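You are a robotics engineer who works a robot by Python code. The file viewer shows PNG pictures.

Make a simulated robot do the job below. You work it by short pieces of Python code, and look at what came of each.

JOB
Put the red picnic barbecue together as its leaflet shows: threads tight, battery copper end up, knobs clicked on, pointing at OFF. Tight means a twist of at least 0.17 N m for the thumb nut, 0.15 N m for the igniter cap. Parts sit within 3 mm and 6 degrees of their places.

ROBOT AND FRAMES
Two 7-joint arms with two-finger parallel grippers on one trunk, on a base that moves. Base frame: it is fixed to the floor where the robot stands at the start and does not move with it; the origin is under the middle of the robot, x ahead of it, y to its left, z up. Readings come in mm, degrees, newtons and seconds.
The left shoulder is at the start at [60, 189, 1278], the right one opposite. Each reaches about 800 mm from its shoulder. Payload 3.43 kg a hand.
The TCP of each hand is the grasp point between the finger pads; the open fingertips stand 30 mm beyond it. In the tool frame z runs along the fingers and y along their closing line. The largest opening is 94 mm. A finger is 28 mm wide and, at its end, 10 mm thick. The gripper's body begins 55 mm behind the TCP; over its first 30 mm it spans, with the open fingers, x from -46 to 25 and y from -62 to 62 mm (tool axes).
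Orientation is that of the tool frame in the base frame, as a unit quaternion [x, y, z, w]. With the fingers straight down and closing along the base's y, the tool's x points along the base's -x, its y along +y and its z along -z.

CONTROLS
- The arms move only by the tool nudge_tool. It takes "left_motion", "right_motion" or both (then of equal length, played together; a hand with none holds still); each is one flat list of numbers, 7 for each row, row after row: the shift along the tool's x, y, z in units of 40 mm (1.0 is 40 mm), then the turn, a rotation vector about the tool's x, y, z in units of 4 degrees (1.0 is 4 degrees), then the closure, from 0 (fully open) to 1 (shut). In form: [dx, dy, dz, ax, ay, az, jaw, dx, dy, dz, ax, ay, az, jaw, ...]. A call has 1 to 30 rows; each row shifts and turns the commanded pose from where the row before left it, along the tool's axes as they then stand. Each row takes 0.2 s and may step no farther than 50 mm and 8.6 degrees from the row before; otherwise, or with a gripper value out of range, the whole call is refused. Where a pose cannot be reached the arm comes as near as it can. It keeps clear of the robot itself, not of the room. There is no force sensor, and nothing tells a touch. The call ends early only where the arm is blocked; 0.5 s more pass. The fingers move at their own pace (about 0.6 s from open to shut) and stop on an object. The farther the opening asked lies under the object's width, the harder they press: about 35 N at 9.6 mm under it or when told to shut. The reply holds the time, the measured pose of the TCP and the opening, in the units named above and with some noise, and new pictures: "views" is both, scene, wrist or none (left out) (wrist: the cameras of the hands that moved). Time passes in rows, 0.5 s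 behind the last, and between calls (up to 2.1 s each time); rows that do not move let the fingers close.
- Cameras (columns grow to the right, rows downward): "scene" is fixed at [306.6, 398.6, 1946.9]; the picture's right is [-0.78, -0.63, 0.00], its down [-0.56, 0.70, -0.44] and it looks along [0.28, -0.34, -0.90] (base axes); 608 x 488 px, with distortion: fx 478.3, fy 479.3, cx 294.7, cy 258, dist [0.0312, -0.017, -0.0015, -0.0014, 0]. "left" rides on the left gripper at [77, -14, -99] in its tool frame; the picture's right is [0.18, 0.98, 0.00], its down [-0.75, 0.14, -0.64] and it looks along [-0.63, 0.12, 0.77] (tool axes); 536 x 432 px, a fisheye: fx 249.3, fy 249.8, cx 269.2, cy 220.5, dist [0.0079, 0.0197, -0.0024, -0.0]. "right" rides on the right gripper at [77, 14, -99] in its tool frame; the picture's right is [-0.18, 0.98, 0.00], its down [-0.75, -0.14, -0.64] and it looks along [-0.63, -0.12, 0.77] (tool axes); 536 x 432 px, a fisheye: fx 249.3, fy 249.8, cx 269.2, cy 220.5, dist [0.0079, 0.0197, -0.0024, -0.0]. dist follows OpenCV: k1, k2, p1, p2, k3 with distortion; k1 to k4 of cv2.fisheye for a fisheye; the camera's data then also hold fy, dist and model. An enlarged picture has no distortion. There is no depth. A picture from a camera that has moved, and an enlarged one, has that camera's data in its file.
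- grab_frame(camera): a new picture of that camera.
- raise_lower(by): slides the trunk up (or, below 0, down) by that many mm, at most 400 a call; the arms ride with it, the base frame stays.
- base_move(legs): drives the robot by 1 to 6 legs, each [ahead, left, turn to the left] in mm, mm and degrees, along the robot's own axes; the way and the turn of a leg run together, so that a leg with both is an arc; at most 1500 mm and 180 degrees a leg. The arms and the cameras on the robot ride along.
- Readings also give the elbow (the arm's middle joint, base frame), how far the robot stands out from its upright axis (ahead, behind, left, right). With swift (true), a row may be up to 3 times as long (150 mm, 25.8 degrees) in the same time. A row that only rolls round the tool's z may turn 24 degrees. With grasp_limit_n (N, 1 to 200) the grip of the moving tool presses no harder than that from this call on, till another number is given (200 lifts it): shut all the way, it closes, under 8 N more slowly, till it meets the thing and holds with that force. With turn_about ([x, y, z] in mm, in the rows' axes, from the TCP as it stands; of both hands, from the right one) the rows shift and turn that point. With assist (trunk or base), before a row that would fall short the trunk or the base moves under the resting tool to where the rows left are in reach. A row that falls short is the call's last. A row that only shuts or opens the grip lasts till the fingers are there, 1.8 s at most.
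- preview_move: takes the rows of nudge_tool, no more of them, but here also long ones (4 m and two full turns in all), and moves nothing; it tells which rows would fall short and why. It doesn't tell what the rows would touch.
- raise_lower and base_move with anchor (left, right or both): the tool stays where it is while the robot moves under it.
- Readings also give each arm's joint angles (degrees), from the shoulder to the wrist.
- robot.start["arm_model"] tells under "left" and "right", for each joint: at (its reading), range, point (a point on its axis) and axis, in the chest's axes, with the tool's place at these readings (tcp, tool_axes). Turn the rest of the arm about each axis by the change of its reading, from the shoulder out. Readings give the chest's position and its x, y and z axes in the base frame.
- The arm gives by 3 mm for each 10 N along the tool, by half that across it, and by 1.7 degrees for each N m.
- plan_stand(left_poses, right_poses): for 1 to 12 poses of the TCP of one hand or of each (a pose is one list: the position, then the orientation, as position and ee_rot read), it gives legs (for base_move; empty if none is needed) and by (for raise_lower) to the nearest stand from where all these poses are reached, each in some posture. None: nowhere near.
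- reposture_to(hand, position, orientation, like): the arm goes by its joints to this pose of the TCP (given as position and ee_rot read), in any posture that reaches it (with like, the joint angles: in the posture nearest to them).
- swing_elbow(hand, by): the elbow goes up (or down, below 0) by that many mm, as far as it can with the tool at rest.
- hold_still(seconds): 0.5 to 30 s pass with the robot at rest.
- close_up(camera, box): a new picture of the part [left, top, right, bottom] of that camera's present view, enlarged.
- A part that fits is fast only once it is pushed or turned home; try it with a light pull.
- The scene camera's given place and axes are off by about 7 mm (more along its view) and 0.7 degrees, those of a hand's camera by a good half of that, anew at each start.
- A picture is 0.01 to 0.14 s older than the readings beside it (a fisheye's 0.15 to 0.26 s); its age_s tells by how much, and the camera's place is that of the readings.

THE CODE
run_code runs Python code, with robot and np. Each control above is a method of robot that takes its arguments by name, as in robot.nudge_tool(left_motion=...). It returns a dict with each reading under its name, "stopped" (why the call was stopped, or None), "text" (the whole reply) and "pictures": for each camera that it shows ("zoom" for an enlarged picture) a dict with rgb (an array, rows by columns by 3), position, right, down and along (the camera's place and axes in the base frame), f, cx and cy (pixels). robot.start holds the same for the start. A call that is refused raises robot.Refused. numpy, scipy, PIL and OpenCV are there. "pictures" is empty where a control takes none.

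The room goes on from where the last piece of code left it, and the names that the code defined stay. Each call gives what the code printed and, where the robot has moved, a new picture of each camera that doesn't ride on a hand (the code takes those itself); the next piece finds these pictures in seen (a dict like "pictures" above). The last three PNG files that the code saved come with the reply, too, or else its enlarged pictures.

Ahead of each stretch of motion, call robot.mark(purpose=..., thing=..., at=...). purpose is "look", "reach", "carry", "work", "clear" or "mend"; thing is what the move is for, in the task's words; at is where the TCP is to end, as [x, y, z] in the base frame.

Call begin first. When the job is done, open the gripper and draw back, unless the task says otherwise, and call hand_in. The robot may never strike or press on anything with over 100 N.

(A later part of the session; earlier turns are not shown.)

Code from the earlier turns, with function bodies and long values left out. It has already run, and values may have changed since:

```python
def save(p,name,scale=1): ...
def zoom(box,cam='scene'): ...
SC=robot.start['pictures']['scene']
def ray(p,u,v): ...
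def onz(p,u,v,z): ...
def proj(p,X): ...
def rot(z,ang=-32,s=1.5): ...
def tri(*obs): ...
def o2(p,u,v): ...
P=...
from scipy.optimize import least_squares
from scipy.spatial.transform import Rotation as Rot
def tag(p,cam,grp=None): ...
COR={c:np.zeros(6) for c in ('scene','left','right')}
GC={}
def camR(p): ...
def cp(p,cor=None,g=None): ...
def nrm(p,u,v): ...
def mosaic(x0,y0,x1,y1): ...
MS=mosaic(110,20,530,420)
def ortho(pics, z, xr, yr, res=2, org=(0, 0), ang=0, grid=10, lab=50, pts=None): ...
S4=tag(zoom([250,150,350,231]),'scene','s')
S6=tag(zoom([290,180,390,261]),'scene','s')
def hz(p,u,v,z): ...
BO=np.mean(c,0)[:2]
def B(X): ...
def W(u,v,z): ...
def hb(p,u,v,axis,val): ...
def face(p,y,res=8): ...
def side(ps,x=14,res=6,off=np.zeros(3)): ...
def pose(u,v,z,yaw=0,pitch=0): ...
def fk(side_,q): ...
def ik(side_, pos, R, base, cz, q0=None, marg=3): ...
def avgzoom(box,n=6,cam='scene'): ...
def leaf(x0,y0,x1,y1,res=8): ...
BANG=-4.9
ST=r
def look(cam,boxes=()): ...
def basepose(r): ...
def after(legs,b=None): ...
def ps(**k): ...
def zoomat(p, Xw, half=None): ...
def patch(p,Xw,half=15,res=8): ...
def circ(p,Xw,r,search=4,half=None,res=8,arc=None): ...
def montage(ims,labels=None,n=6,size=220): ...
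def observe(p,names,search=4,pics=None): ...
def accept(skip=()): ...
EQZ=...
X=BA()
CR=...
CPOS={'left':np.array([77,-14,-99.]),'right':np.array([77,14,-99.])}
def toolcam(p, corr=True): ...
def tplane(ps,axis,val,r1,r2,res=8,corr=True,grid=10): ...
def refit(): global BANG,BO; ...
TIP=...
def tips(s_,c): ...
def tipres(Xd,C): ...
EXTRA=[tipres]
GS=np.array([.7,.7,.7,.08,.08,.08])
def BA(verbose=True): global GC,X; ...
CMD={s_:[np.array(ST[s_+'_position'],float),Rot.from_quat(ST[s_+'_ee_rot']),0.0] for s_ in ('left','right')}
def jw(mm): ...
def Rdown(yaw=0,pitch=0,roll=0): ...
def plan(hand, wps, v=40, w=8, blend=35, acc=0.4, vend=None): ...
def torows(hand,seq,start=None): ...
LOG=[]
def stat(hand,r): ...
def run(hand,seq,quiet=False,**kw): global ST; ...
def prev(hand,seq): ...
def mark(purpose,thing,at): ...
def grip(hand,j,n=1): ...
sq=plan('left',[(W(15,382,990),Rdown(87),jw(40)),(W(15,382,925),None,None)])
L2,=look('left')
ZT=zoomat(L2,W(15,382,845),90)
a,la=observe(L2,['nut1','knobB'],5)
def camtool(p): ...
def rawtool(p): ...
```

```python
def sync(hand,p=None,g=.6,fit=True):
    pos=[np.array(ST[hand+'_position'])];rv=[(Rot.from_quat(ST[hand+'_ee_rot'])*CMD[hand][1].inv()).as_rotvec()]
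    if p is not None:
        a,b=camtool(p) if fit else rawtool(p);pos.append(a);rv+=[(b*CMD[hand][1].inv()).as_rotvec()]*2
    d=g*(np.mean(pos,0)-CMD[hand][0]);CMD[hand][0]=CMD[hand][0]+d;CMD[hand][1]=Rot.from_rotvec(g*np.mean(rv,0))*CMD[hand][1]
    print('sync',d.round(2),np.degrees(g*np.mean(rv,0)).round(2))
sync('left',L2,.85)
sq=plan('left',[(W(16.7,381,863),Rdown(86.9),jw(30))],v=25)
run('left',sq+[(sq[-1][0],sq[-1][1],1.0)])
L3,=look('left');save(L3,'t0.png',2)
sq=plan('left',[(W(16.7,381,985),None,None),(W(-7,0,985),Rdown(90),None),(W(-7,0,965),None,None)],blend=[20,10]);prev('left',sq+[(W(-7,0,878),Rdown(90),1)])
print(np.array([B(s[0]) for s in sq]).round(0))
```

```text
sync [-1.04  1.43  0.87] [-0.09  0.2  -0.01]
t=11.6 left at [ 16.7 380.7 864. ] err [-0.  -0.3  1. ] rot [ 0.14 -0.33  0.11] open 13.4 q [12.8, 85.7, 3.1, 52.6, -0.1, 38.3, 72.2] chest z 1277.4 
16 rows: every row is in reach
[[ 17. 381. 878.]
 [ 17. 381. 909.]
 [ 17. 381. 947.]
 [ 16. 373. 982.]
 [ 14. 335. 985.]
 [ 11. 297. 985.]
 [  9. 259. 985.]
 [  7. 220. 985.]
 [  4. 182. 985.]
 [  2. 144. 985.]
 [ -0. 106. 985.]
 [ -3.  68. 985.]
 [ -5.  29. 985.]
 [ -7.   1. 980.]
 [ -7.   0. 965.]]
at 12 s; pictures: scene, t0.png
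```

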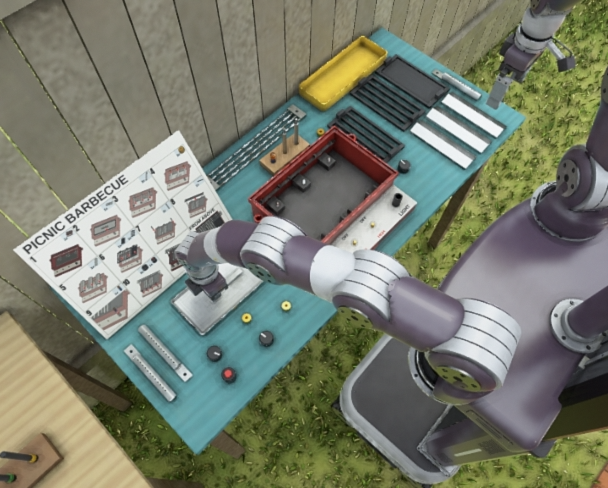

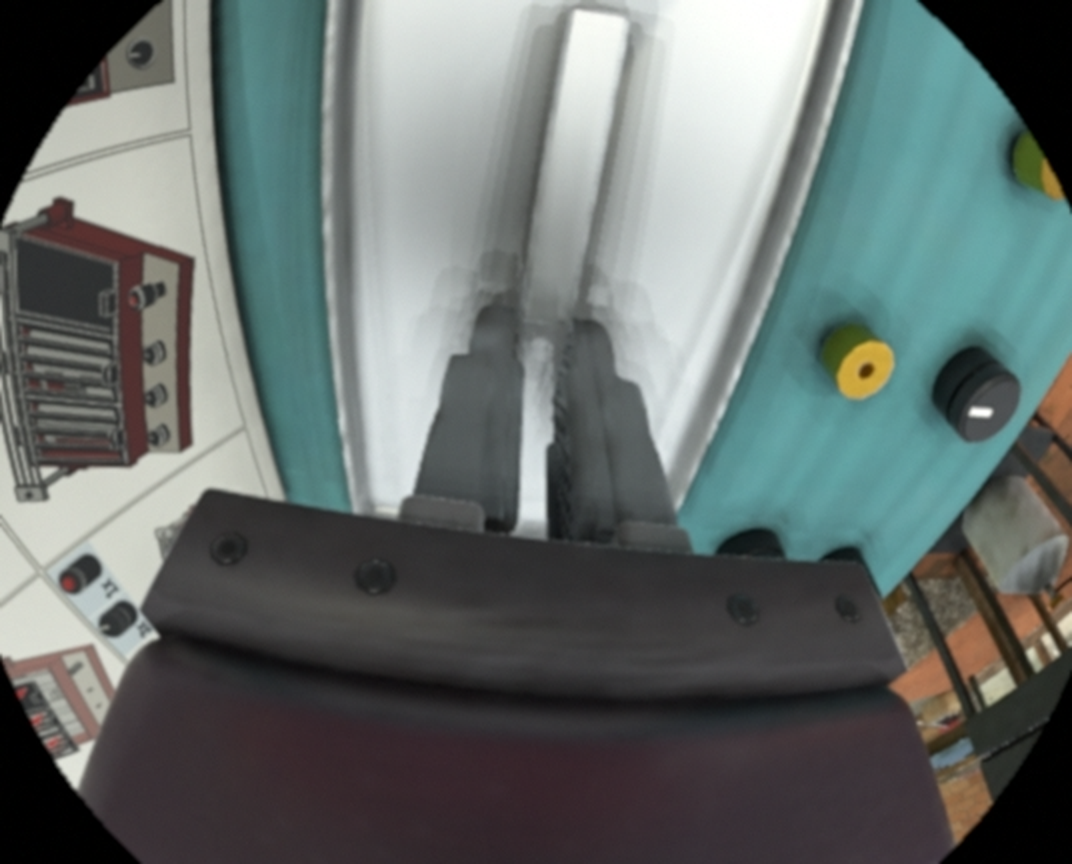

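```python
mark('carry','drip tray',W(-7,0,878))
sq=plan('left',[(W(16.7,381,985),None,None),(W(-7,0,985),Rdown(90),None),(W(-7,0,925),None,None)],blend=[20,15],v=36)
run('left',sq)
L4,=look('left');save(L4,'t0.png',2)
def sview(Xw,half=50):
    return zoomat(SC,Xw,half)
SZ=sview(W(0,0,880),95);save(SZ,'t1.png',2)
```

```text
t=16.1 left at [-7.200e+00 -1.000e-01  9.231e+02] err [-0.2 -0.1 -1.9] rot [ 0.07 -0.25  0.09] open 0.1 q [-29.8, 78.2, 4.1, 52.9, -0.3, 44.5, 117.8] chest z 1277.8
at 16 s; pictures: scene, t0.png, t1.png
```

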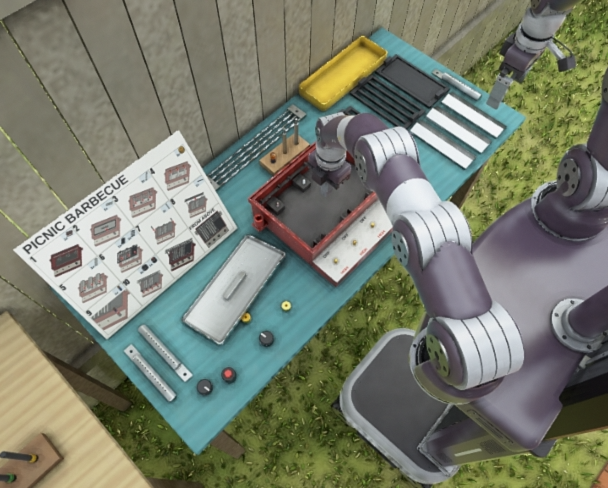

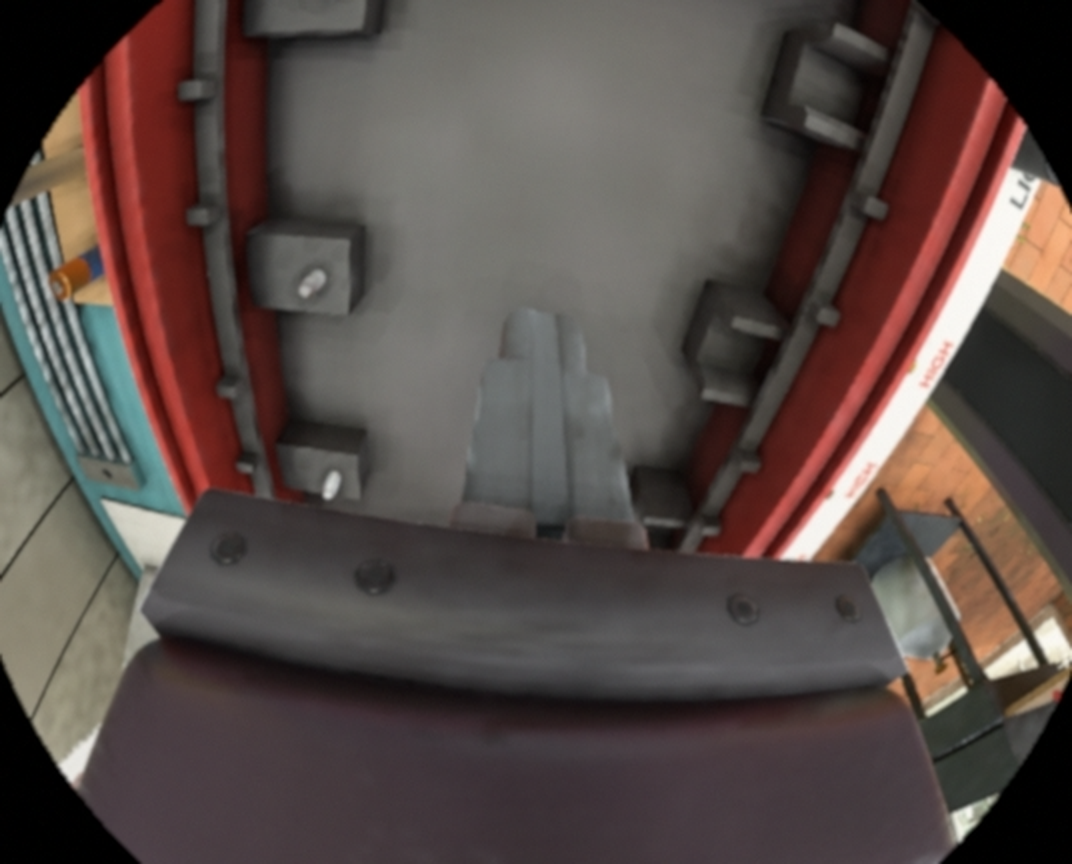

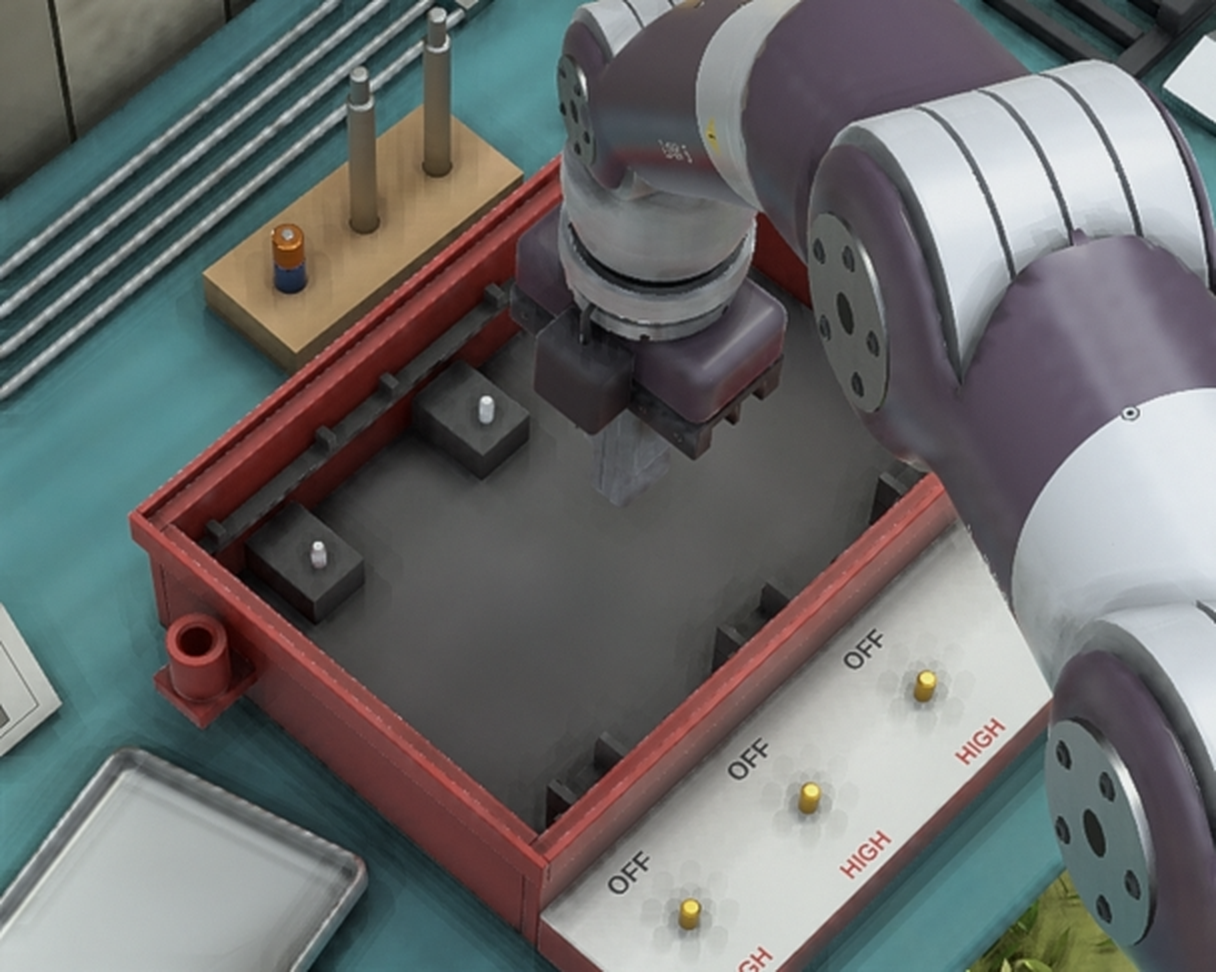

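```python
save(np.hstack([tplane([L3],2,z,(-60,120),(-70,70),4) for z in (21,)]),'t0.png',1.5)
MS2=mosaic(110,220,330,420)
save(ortho(MS2,838,(-220,120),(150,650),3,BO,BANG),'t1.png')
print(LOG[1][2]['text'])
print(np.array(torows('left',[(W(16.7,381,863),Rdown(86.9),.5)],LOG[0][1])).round(2))
```

```text
time_s: 11.6
left_position: [744.8, 185.6, 864.0]
left_ee_rot: [-0.656, 0.755, -0.001, 0.003]
left_opening: 13.4
left_joint angles: [12.8, 85.7, 3.1, 52.6, -0.1, 38.3, 72.2]
left_elbow: [550.4, 151.6, 1259.8]
right_position: [460.1, -542.9, 1132.9]
right_ee_rot: [0.024, 1.0, 0.001, -0.001]
right_opening: 94.0
right_joint angles: [44.5, 18.9, 16.1, 109.5, 0.0, 35.6, -44.5]
right_elbow: [331.3, -408.7, 1537.5]
left joints allow a turn about the tool's z of: [240.0, -100.0]
trunk travel left (down, up): [-850.0, 140.0]
robot x, y, heading: [161.8, -86.2, -3.0]
stands out: [614.0, 258.0, 350.0, 501.0]
chest position: [168.3, -89.7, 1277.4]
chest axes: [[0.9988, -0.0492, -0.002], [0.0492, 0.9988, 0.0003], [0.002, -0.0004, 1.0]]
[ 0.07 -0.11  1.57  0.05 -0.03  0.03  0.5 ]
at 16 s; pictures: t0.png, t1.png
```

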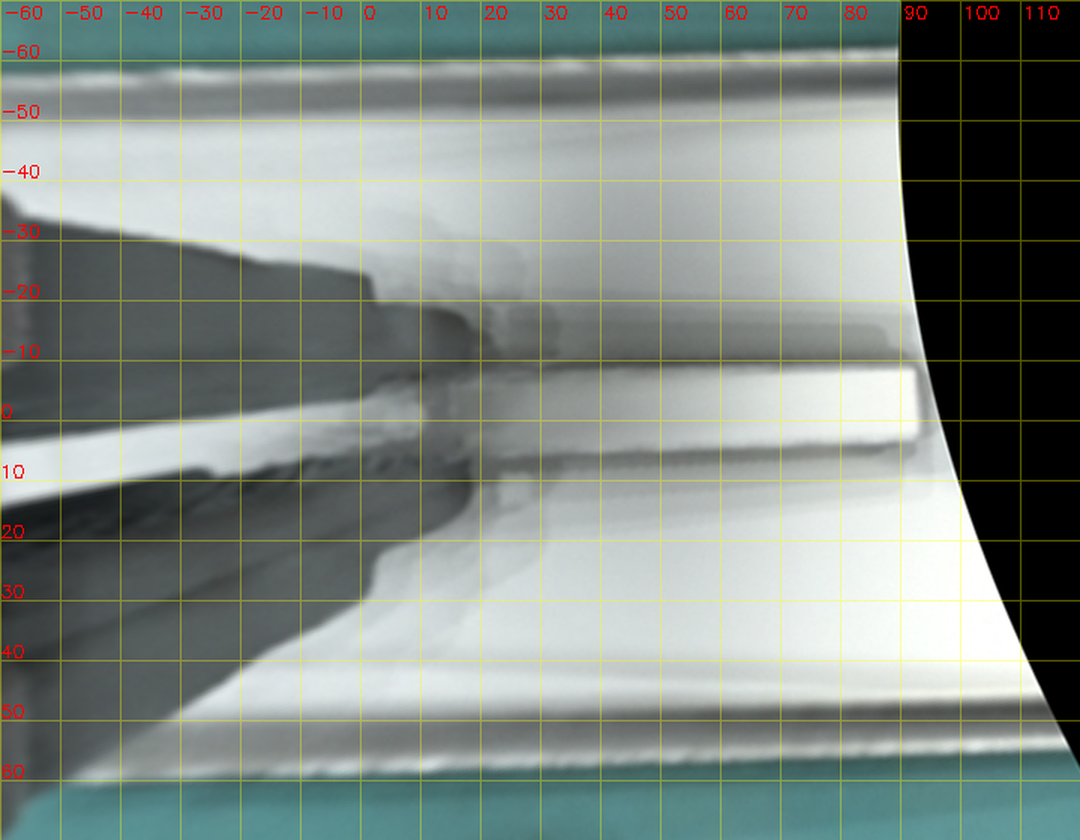

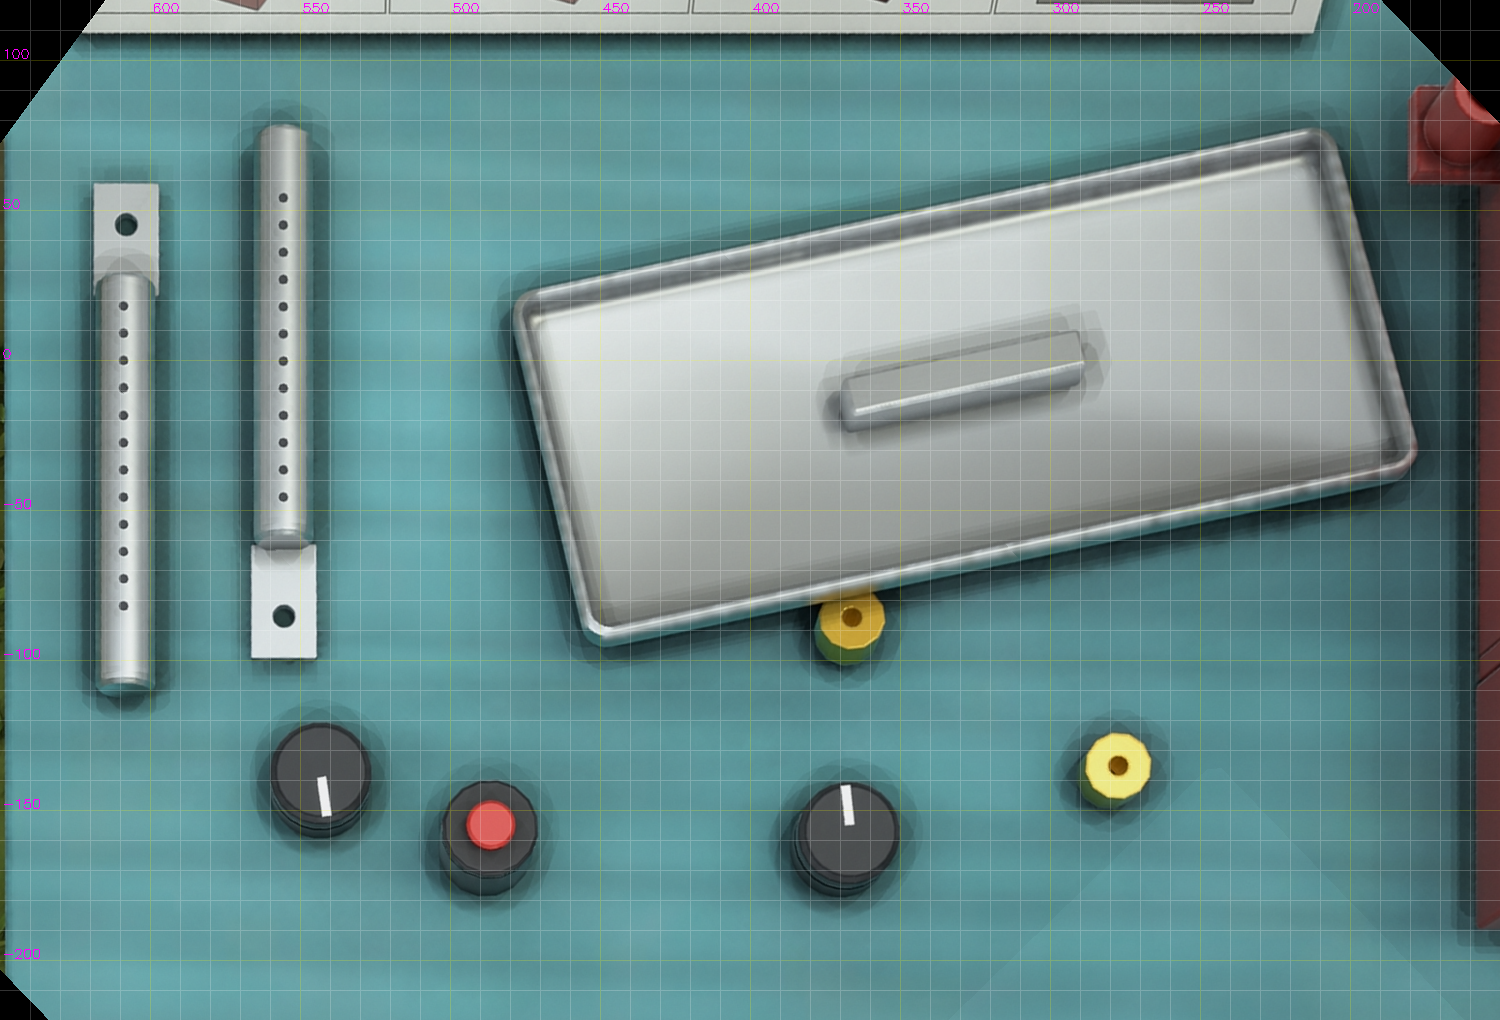

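```python
X['rackL']=W(268,165,836)
a,la=observe(L4,['stud1','stud2'],4)
SZ=sview(W(-7,0,895),50);save(SZ,'t0.png',2)
ZA1=zoomat(L4,W(75,0,865),75);ZA2=zoomat(L4,W(-85,0,865),75)
save(np.hstack([ZA1['rgb'],ZA2['rgb']]),'t1.png',1.5);save(montage(a,la,2,400),'t2.png')
tp,tR=rawtool(L4);print(B(tp).round(1),B(ST['left_position']).round(1))
for c in [(-14.3,10,30),(-14.3,-10,30),(14.3,10,30)]: print(c,proj(cp(SZ),tp+tR.apply(c))*2+.5)
```

```text
[-6.600e+00  6.000e-01  9.244e+02] [-7.200e+00 -1.000e-01  9.231e+02]
(-14.3, 10, 30) [[600.36904327 562.30616895]]
(-14.3, -10, 30) [[531.11326218 507.0704284 ]]
(14.3, 10, 30) [[691.2055423  480.87082239]]
at 16 s; pictures: t0.png, t1.png, t2.png
```

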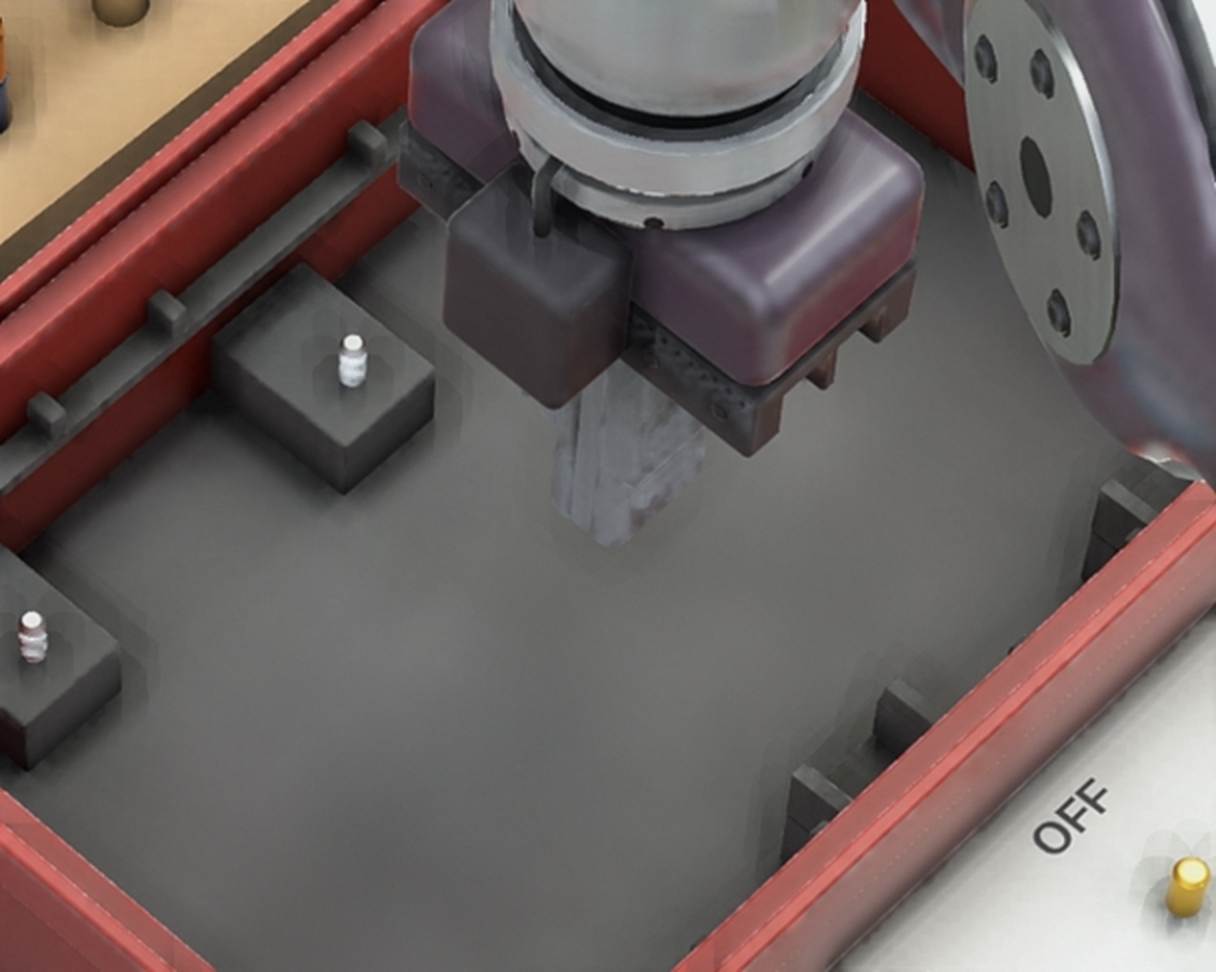

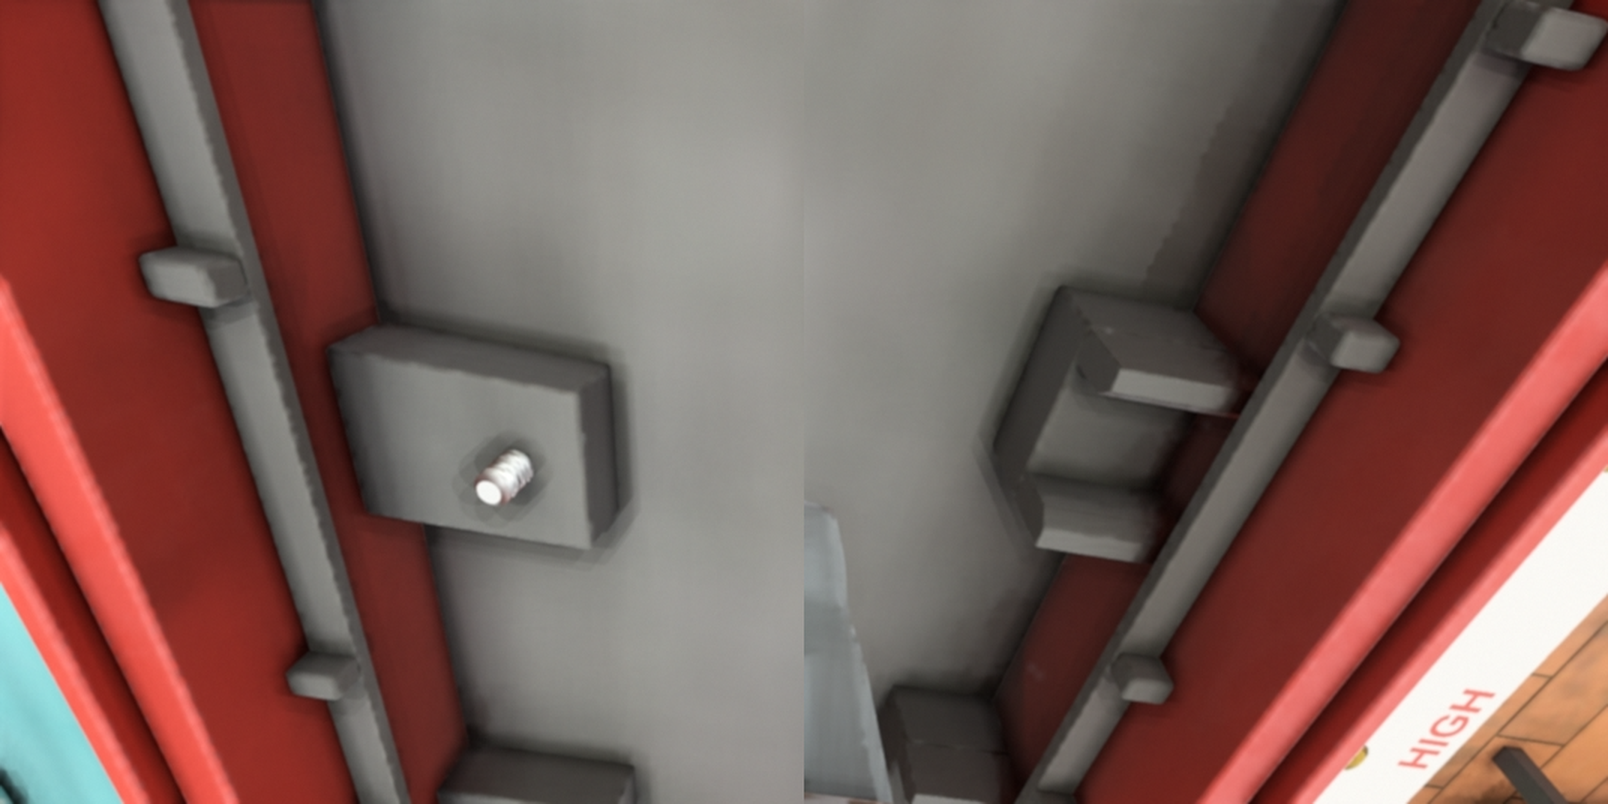

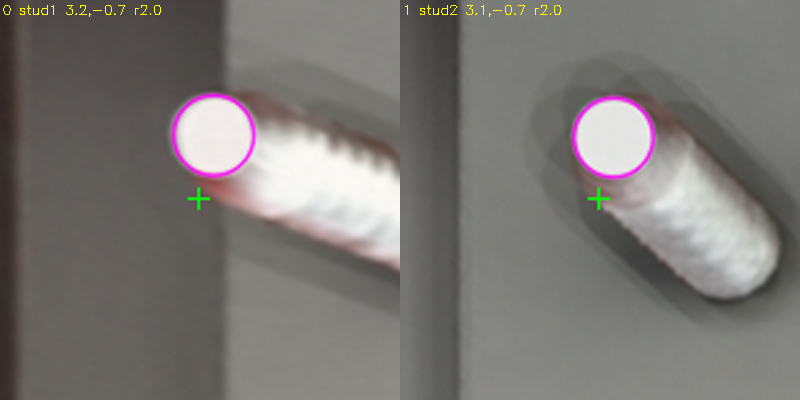

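```python
accept()
def o15(p,u,v): return (p,(u+.5)/1.5-.5,(v+.5)/1.5-.5)
P['blk2FL']=[o2(S4,648,461),o15(ZA1,590,548)]
P['blk2FR']=[o2(S4,738,387),o15(ZA1,579,392)]
P['blk2BL']=[o2(S4,514,360),o15(ZA1,367,512)]
P['blk2bot']=[o2(S4,737,433),o15(ZA1,610,364)]
P['stop4']=[o2(S4,669,156),o15(ZA1,175,273)]
P['stop3']=[o2(S4,471,324),o15(ZA1,313,683)]
P['crL']=[o2(S6,616,425),o15(ZA2,1040-804,540)]
P['crR']=[o2(S6,708,343),o15(ZA2,1117-804,381)]
EQZ+=[('blk2FL','blk2FR','blk2BL'),('stop3','stop4'),('crL','crR')]
BA()
for n,p in (('L2',L2),('L4',L4)): print(n,B(rawtool(p)[0]).round(1),B(camtool(p)[0]).round(1))
tp,tR=camtool(L4)
for c in [(-14.3,10,30),(-14.3,-10,30),(14.3,10,30)]: print(c,proj(cp(SZ),tp+tR.apply(c))*2+.5)
```

```text
scene [ 3.81  4.3  13.15 -0.12 -0.44  0.06] [2.9  2.55 1.72 0.12 0.14 0.08]
left [ 0.59  2.17  5.25 -0.03 -0.16  0.18] [0.32 0.39 1.12 0.13 0.08 0.08]
right [-1.86 -3.65  7.01 -0.06 -0.26 -0.15] [0.35 0.38 1.15 0.13 0.1  0.08]
box [ 696.6 -192.3] -4.98 last groups [[-0.53, 0.32, 0.74, -0.01, -0.05, 0.01], [1.19, 0.11, -0.04, 0.01, 0.06, -0.03]]
panelFL [-189.4  156.9  867.4] [0.7 1.5 0.8] [0.9 0.9 1.3]
panelBL [-109.9  157.7  867.5] [1.1 0.5 2.5] [1.  0.9 1.3]
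rimFL [-110.8  160.4  920. ] [0.8 0.5 1.1] [0.9 0.9 1.4]
stem1 [-152.6  119.9  881.8] [0.1 0.7 0.3 0.6] [0.7 0.7 1.2]
stem2 [-152.3   49.9  881.8] [0.1 0.3 0. ] [0.7 0.7 1.2]
stem3 [-152.6  -19.8  881.8] [0.6 0.1 0.4] [0.7 0.7 1.1]
nut1 [-136.6  278.4  840.7] [1.  0.3 0.2 0.  0.2] [0.7 0.6 1.1]
nut2 [-89.9 366.6 840.9] [0.9 0.1 0.1 0. ] [0.6 0.6 1.1]
stud3 [  69.9 -100.   872.8] [0.5 0.  0.1] [0.9 0.9 1.2]
stud2 [ 7.000e+01 -1.000e-01  8.729e+02] [0.9 0.2 0.2 0.2 0. ] [0.8 0.7 1.1]
post1 [184.9 -42.9 947.4] [0.4 0. ] [1.4 1.4 2.2]
post2 [183.6 -87.8 947.4] [0.7 0.1] [1.5 1.5 2.2]
rimBR [ 110.5 -159.9  920. ] [0.3 0.6] [1.4 1.6 1.5]
tabR [-227.5 -648.2  820.8] [0.3 0.2] [2.1 6.  5.8]
knobR [ -82.6 -247.3  843.8] [0.4 0.1] [1.  1.  1.2]
tent1a [-209.7 -361.9  832.8] [0.9 0.5] [1.3 1.4 2.2]
tent1b [ -13.7 -362.8  832.7] [0.5 0.5] [1.7 1.6 2.2]
grate1 [ -36.4 -309.7  831.9] [0.5 0.5] [1.6 1.4 2.4]
cap [-161.   487.9  857.6] [0.3 0.1 0.1 0. ] [0.7 0.6 1.2]
b2hole [-83.2 555.9 828.5] [0.3 0.1 0.1] [0.9 0.6 1.9]
b1hole [ 48.3 608.9 828.5] [0.5 0.1] [1.2 0.8 1.9]
b2c1 [-97.8 566.5 828.4] [0.9 0.7] [1.2 0.8 1.9]
b2c2 [-97.  545.3 828.4] [0.1 0.1] [1.1 0.8 1.9]
knobA [-98.2 477.6 843.8] [0.7 1.6 0.1 0.1] [0.8 0.6 1.2]
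knobB [-159.9  368.4  844. ] [0.6 0.1 0.1 0.1] [0.7 0.6 1.1]
nut3 [ 168.5 -173.5  840.9] [0.1 0.2] [1.1 0.8 1.1]
stud1 [ 70.  100.1 872.8] [0.2 0.2 0. ] [0.7 0.7 1.1]
ign [-152.5 -114.9  902.2] [0. 0.] [0.7 0.7 1.3]
sockL [ 59.1 176.7 901.5] [0.1 0.1] [1.1 1.1 2. ]
rackR [ 275.7 -185.   834.1] [0.1 0.1] [1.3 1.  1.5]
blk2FL [ 58.4  14.2 859.5] [0.6 0.2] [0.8 0.7 1.2]
blk2FR [ 58.1 -15.  859.3] [0.3 0.1] [0.8 0.7 1.2]
blk2BL [ 99.7  14.7 859.3] [0.1 0. ] [0.8 0.7 1.2]
blk2bot [ 58.1 -14.9 841.1] [0.1 0. ] [0.8 0.7 1.3]
stop4 [ 96.6 -32.2 892.2] [0.3 0. ] [0.8 0.7 1.2]
stop3 [ 96.4  31.2 892.4] [0.2 0.1] [0.8 0.7 1.1]
crL [-74.5  15.5 874.8] [0.6 0.2] [0.7 0.7 1.1]
crR [-74.7 -14.6 874.4] [0.4 0.1] [0.7 0.7 1.1]
L2 [ 11.1 383.6 926.3] [ 11.6 384.4 926. ]
L4 [-8.400e+00  5.000e-01  9.244e+02] [-9.700e+00  3.000e-01  9.244e+02]
(-14.3, 10, 30) [[611.78515182 565.67113127]]
(-14.3, -10, 30) [[542.41541253 510.47345336]]
(14.3, 10, 30) [[702.60214691 484.21235673]]
at 16 s; pictures: none, as the robot has not moved
```

```python
sync('left',L4,.4)
mark('mend','drip tray',W(-9,329,866))
sq=plan('left',[(W(-9,0,975),None,jw(30)),(W(-9,329,975),Rdown(102),None),(W(-9,329,925),None,None)],blend=[25,25])
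sq=[(p,R_,jw(30)) for p,R_,j in sq]
run('left',sq)
L5,=look('left');save(L5,'t0.png',2)
ZT=zoomat(L5,W(-9,329,850),90)
save(np.vstack([np.hstack([ortho(pp,z,(-40,20),(275,385),6,BO,BANG) for z in (846,850)]) for pp in ([ZT],MS2)]),'t1.png')
```

```text
sync [-0.21  0.07 -0.49] [ 0.04 -0.09  0.03]
t=19.7 left at [ -8.2 328.  923.2] err [ 0.8 -1.  -1.8] rot [ 0.08  0.09 -0.05] open 30.0 q [7.4, 67.6, 9.2, 71.4, -0.2, 31.7, 92.5] chest z 1279.8
at 20 s; pictures: scene, t0.png, t1.png
```

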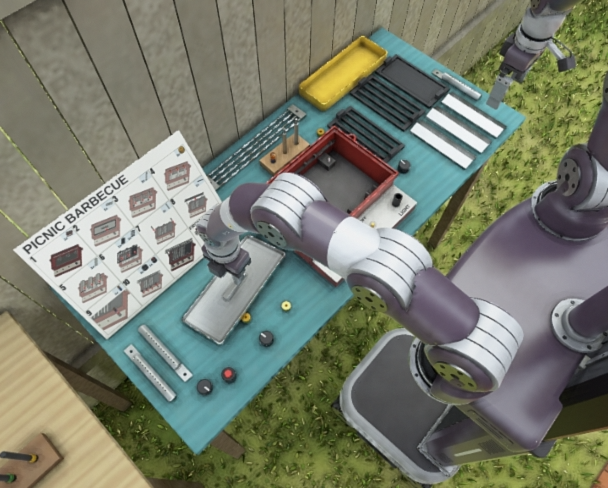

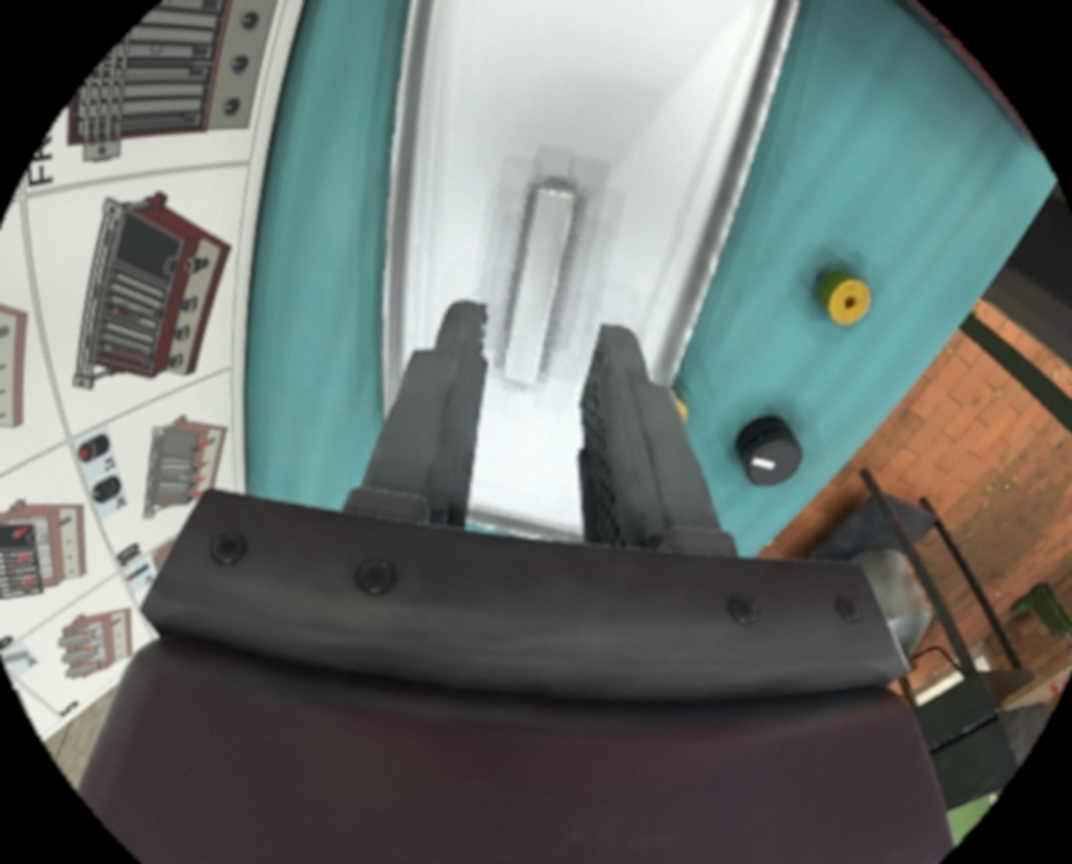

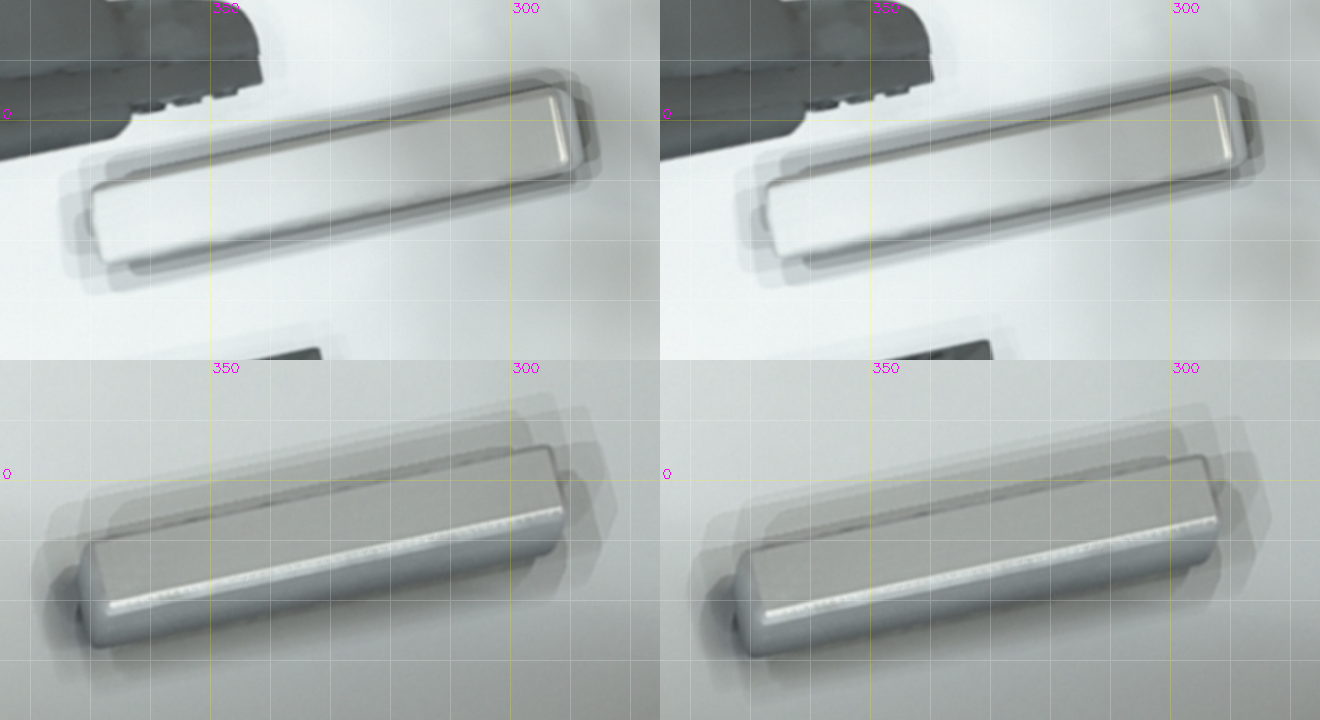

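```python
a,la=observe(L5,['nut1','knobB'],4);accept();BA(['nut1'])
sync('left',L5,.6)
Rg=Rdown(102,0,7);nz=-Rg.apply([0,0,1])
hc=np.mean([onz(cp(ZT),*proj(cp(ZT),W(-9.2,330,847.5))[0],847.5)],0)
g=hc+19.5*nz;print(B(g))
sq=plan('left',[(g+25*nz,Rg,None),(g,None,None)],v=22,blend=10)
sq=[(p,R_,jw(22)) for p,R_,j in sq]
run('left',sq)
run('left',grip('left',1),grasp_limit_n=18)
L6,=look('left')
save(tplane([L6],2,19.5,(-60,120),(-70,70),6),'t0.png')
```

```text
scene [ 3.98  3.65 13.59 -0.15 -0.44  0.07] [2.9  2.5  1.7  0.12 0.14 0.08]
left [ 0.57  2.14  5.56 -0.02 -0.17  0.19] [0.31 0.38 1.1  0.13 0.08 0.08]
right [-1.81 -3.63  7.32 -0.03 -0.27 -0.15] [0.35 0.38 1.13 0.13 0.1  0.08]
box [ 696.5 -192.4] -4.99 last groups [[1.28, -0.1, -0.15, 0.02, 0.06, -0.02], [-0.25, 1.18, 0.22, -0.05, -0.02, 0.03]]
nut1 [-136.4  278.2  840.2] [1.  0.2 0.3 0.1 0.1 0. ] [0.6 0.6 1. ]
sync [ 0.13  0.04 -0.57] [ 0.06  0.06 -0.05]
[ -6.87547899 330.49409219 866.85464996]
t=21.1 left at [ -7.2 330.1 866.5] err [-0.3 -0.4 -0.4] rot [-0.05 -0.18 -0.1 ] open 22.1 q [7.7, 83.8, 4.4, 55.0, 0.5, 43.6, 91.7] chest z 1279.8 
t=22.4 left at [ -6.7 330.5 866.8] err [ 0.2 -0.  -0.1] rot [ 0.    0.23 -0.11] open 13.7 q [7.7, 84.1, 4.2, 54.6, 0.4, 44.3, 91.8] chest z 1279.8
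at 22 s; pictures: scene, t0.png
```

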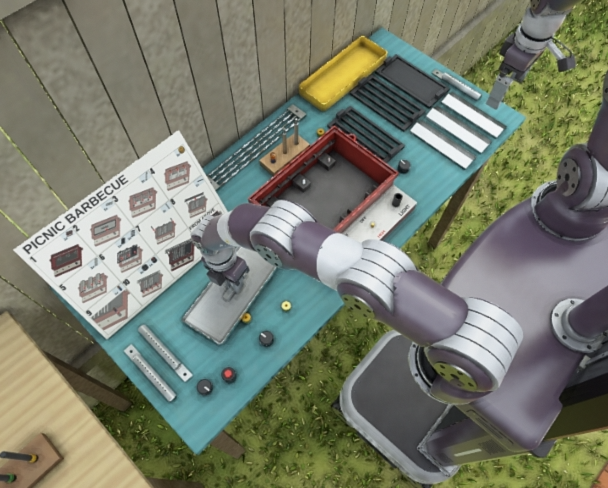

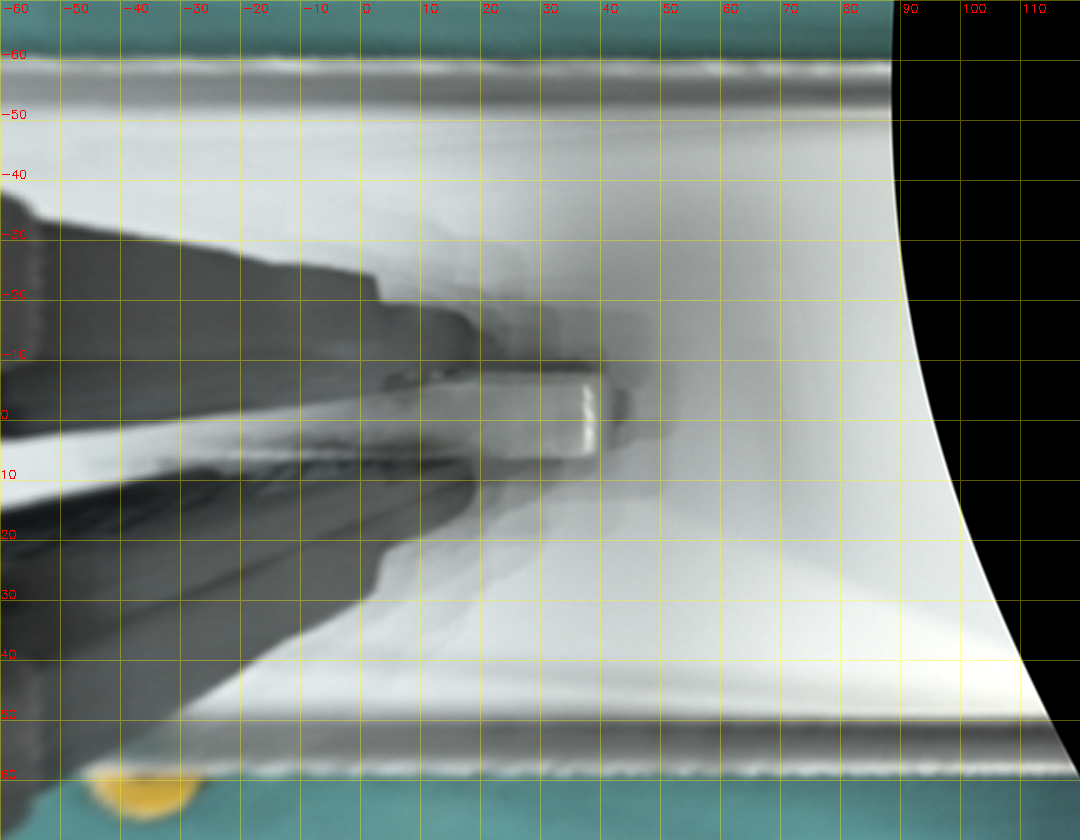

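```python
mark('carry','drip tray',W(-7,0,876))
sq=plan('left',[(W(-7,330,900),None,None),(W(-7,330,975),Rdown(92),None)],v=25)
run('left',sq)
L7,=look('left')
save(tplane([L7],2,19.5,(-60,120),(-70,70),6),'t0.png')
```

```text
t=24.0 left at [ -8.7 329.7 975.6] err [-1.7 -0.3  0.6] rot [-0.08  0.08  0.15] open 13.7 q [7.7, 59.7, 9.7, 75.6, 0.3, 35.0, 82.0] chest z 1279.7
at 24 s; pictures: scene, t0.png
```

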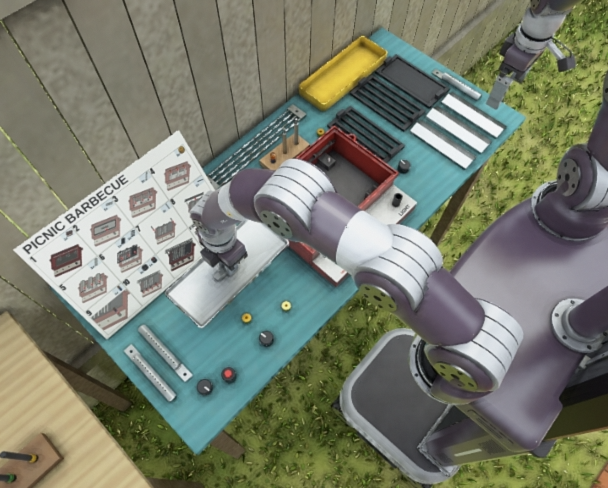

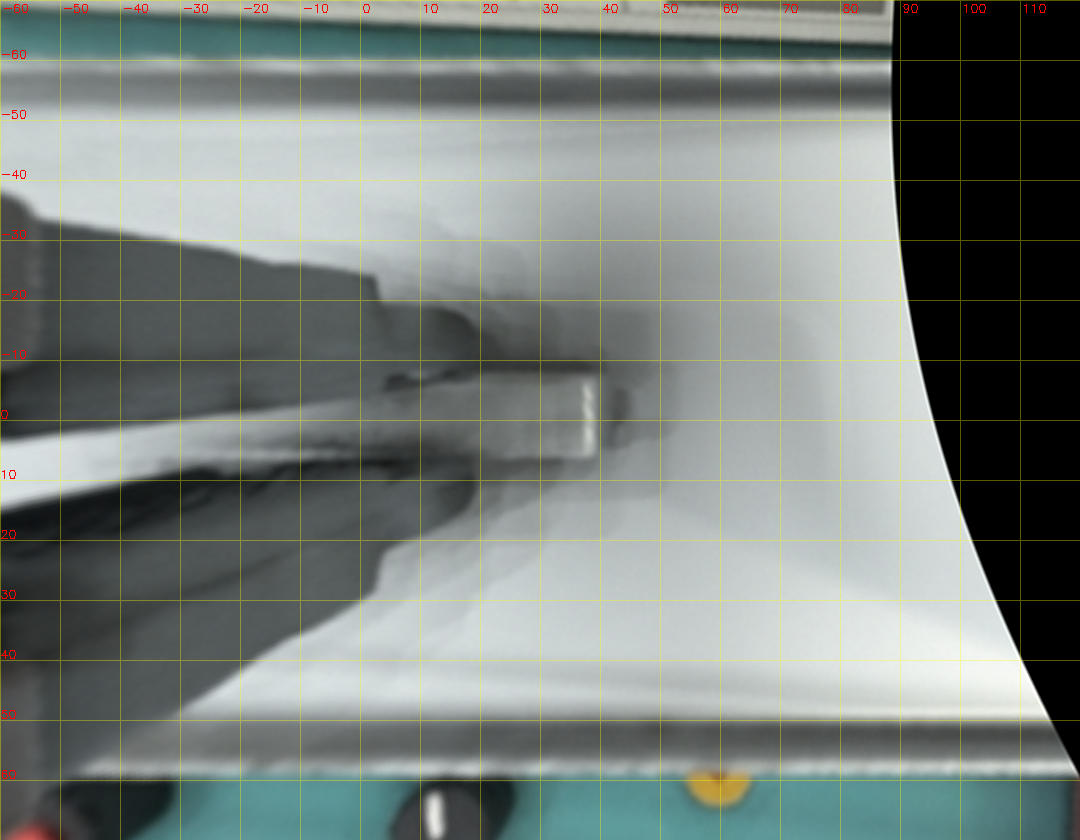

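```python
sq=plan('left',[(W(-8,0,975),Rdown(90),None),(W(-8,0,884),None,None)],v=32,blend=15,vend=.25)
run('left',sq)
L8,=look('left')
SZ=sview(W(0,0,870),85)
save(ortho([SZ],857,(-110,120),(-170,170),4,BO,BANG),'t0.png');save(ortho([L8],857,(-110,120),(-170,170),4,BO,BANG),'t1.png')
```

```text
t=28.0 left at [ -8.7  -2.6 883.7] err [-0.7 -2.6 -0.3] rot [0.01 0.32 0.05] open 13.7 q [-29.7, 87.5, 2.2, 44.1, 0.2, 46.2, 117.4] chest z 1279.1
at 28 s; pictures: scene, t0.png, t1.png
```

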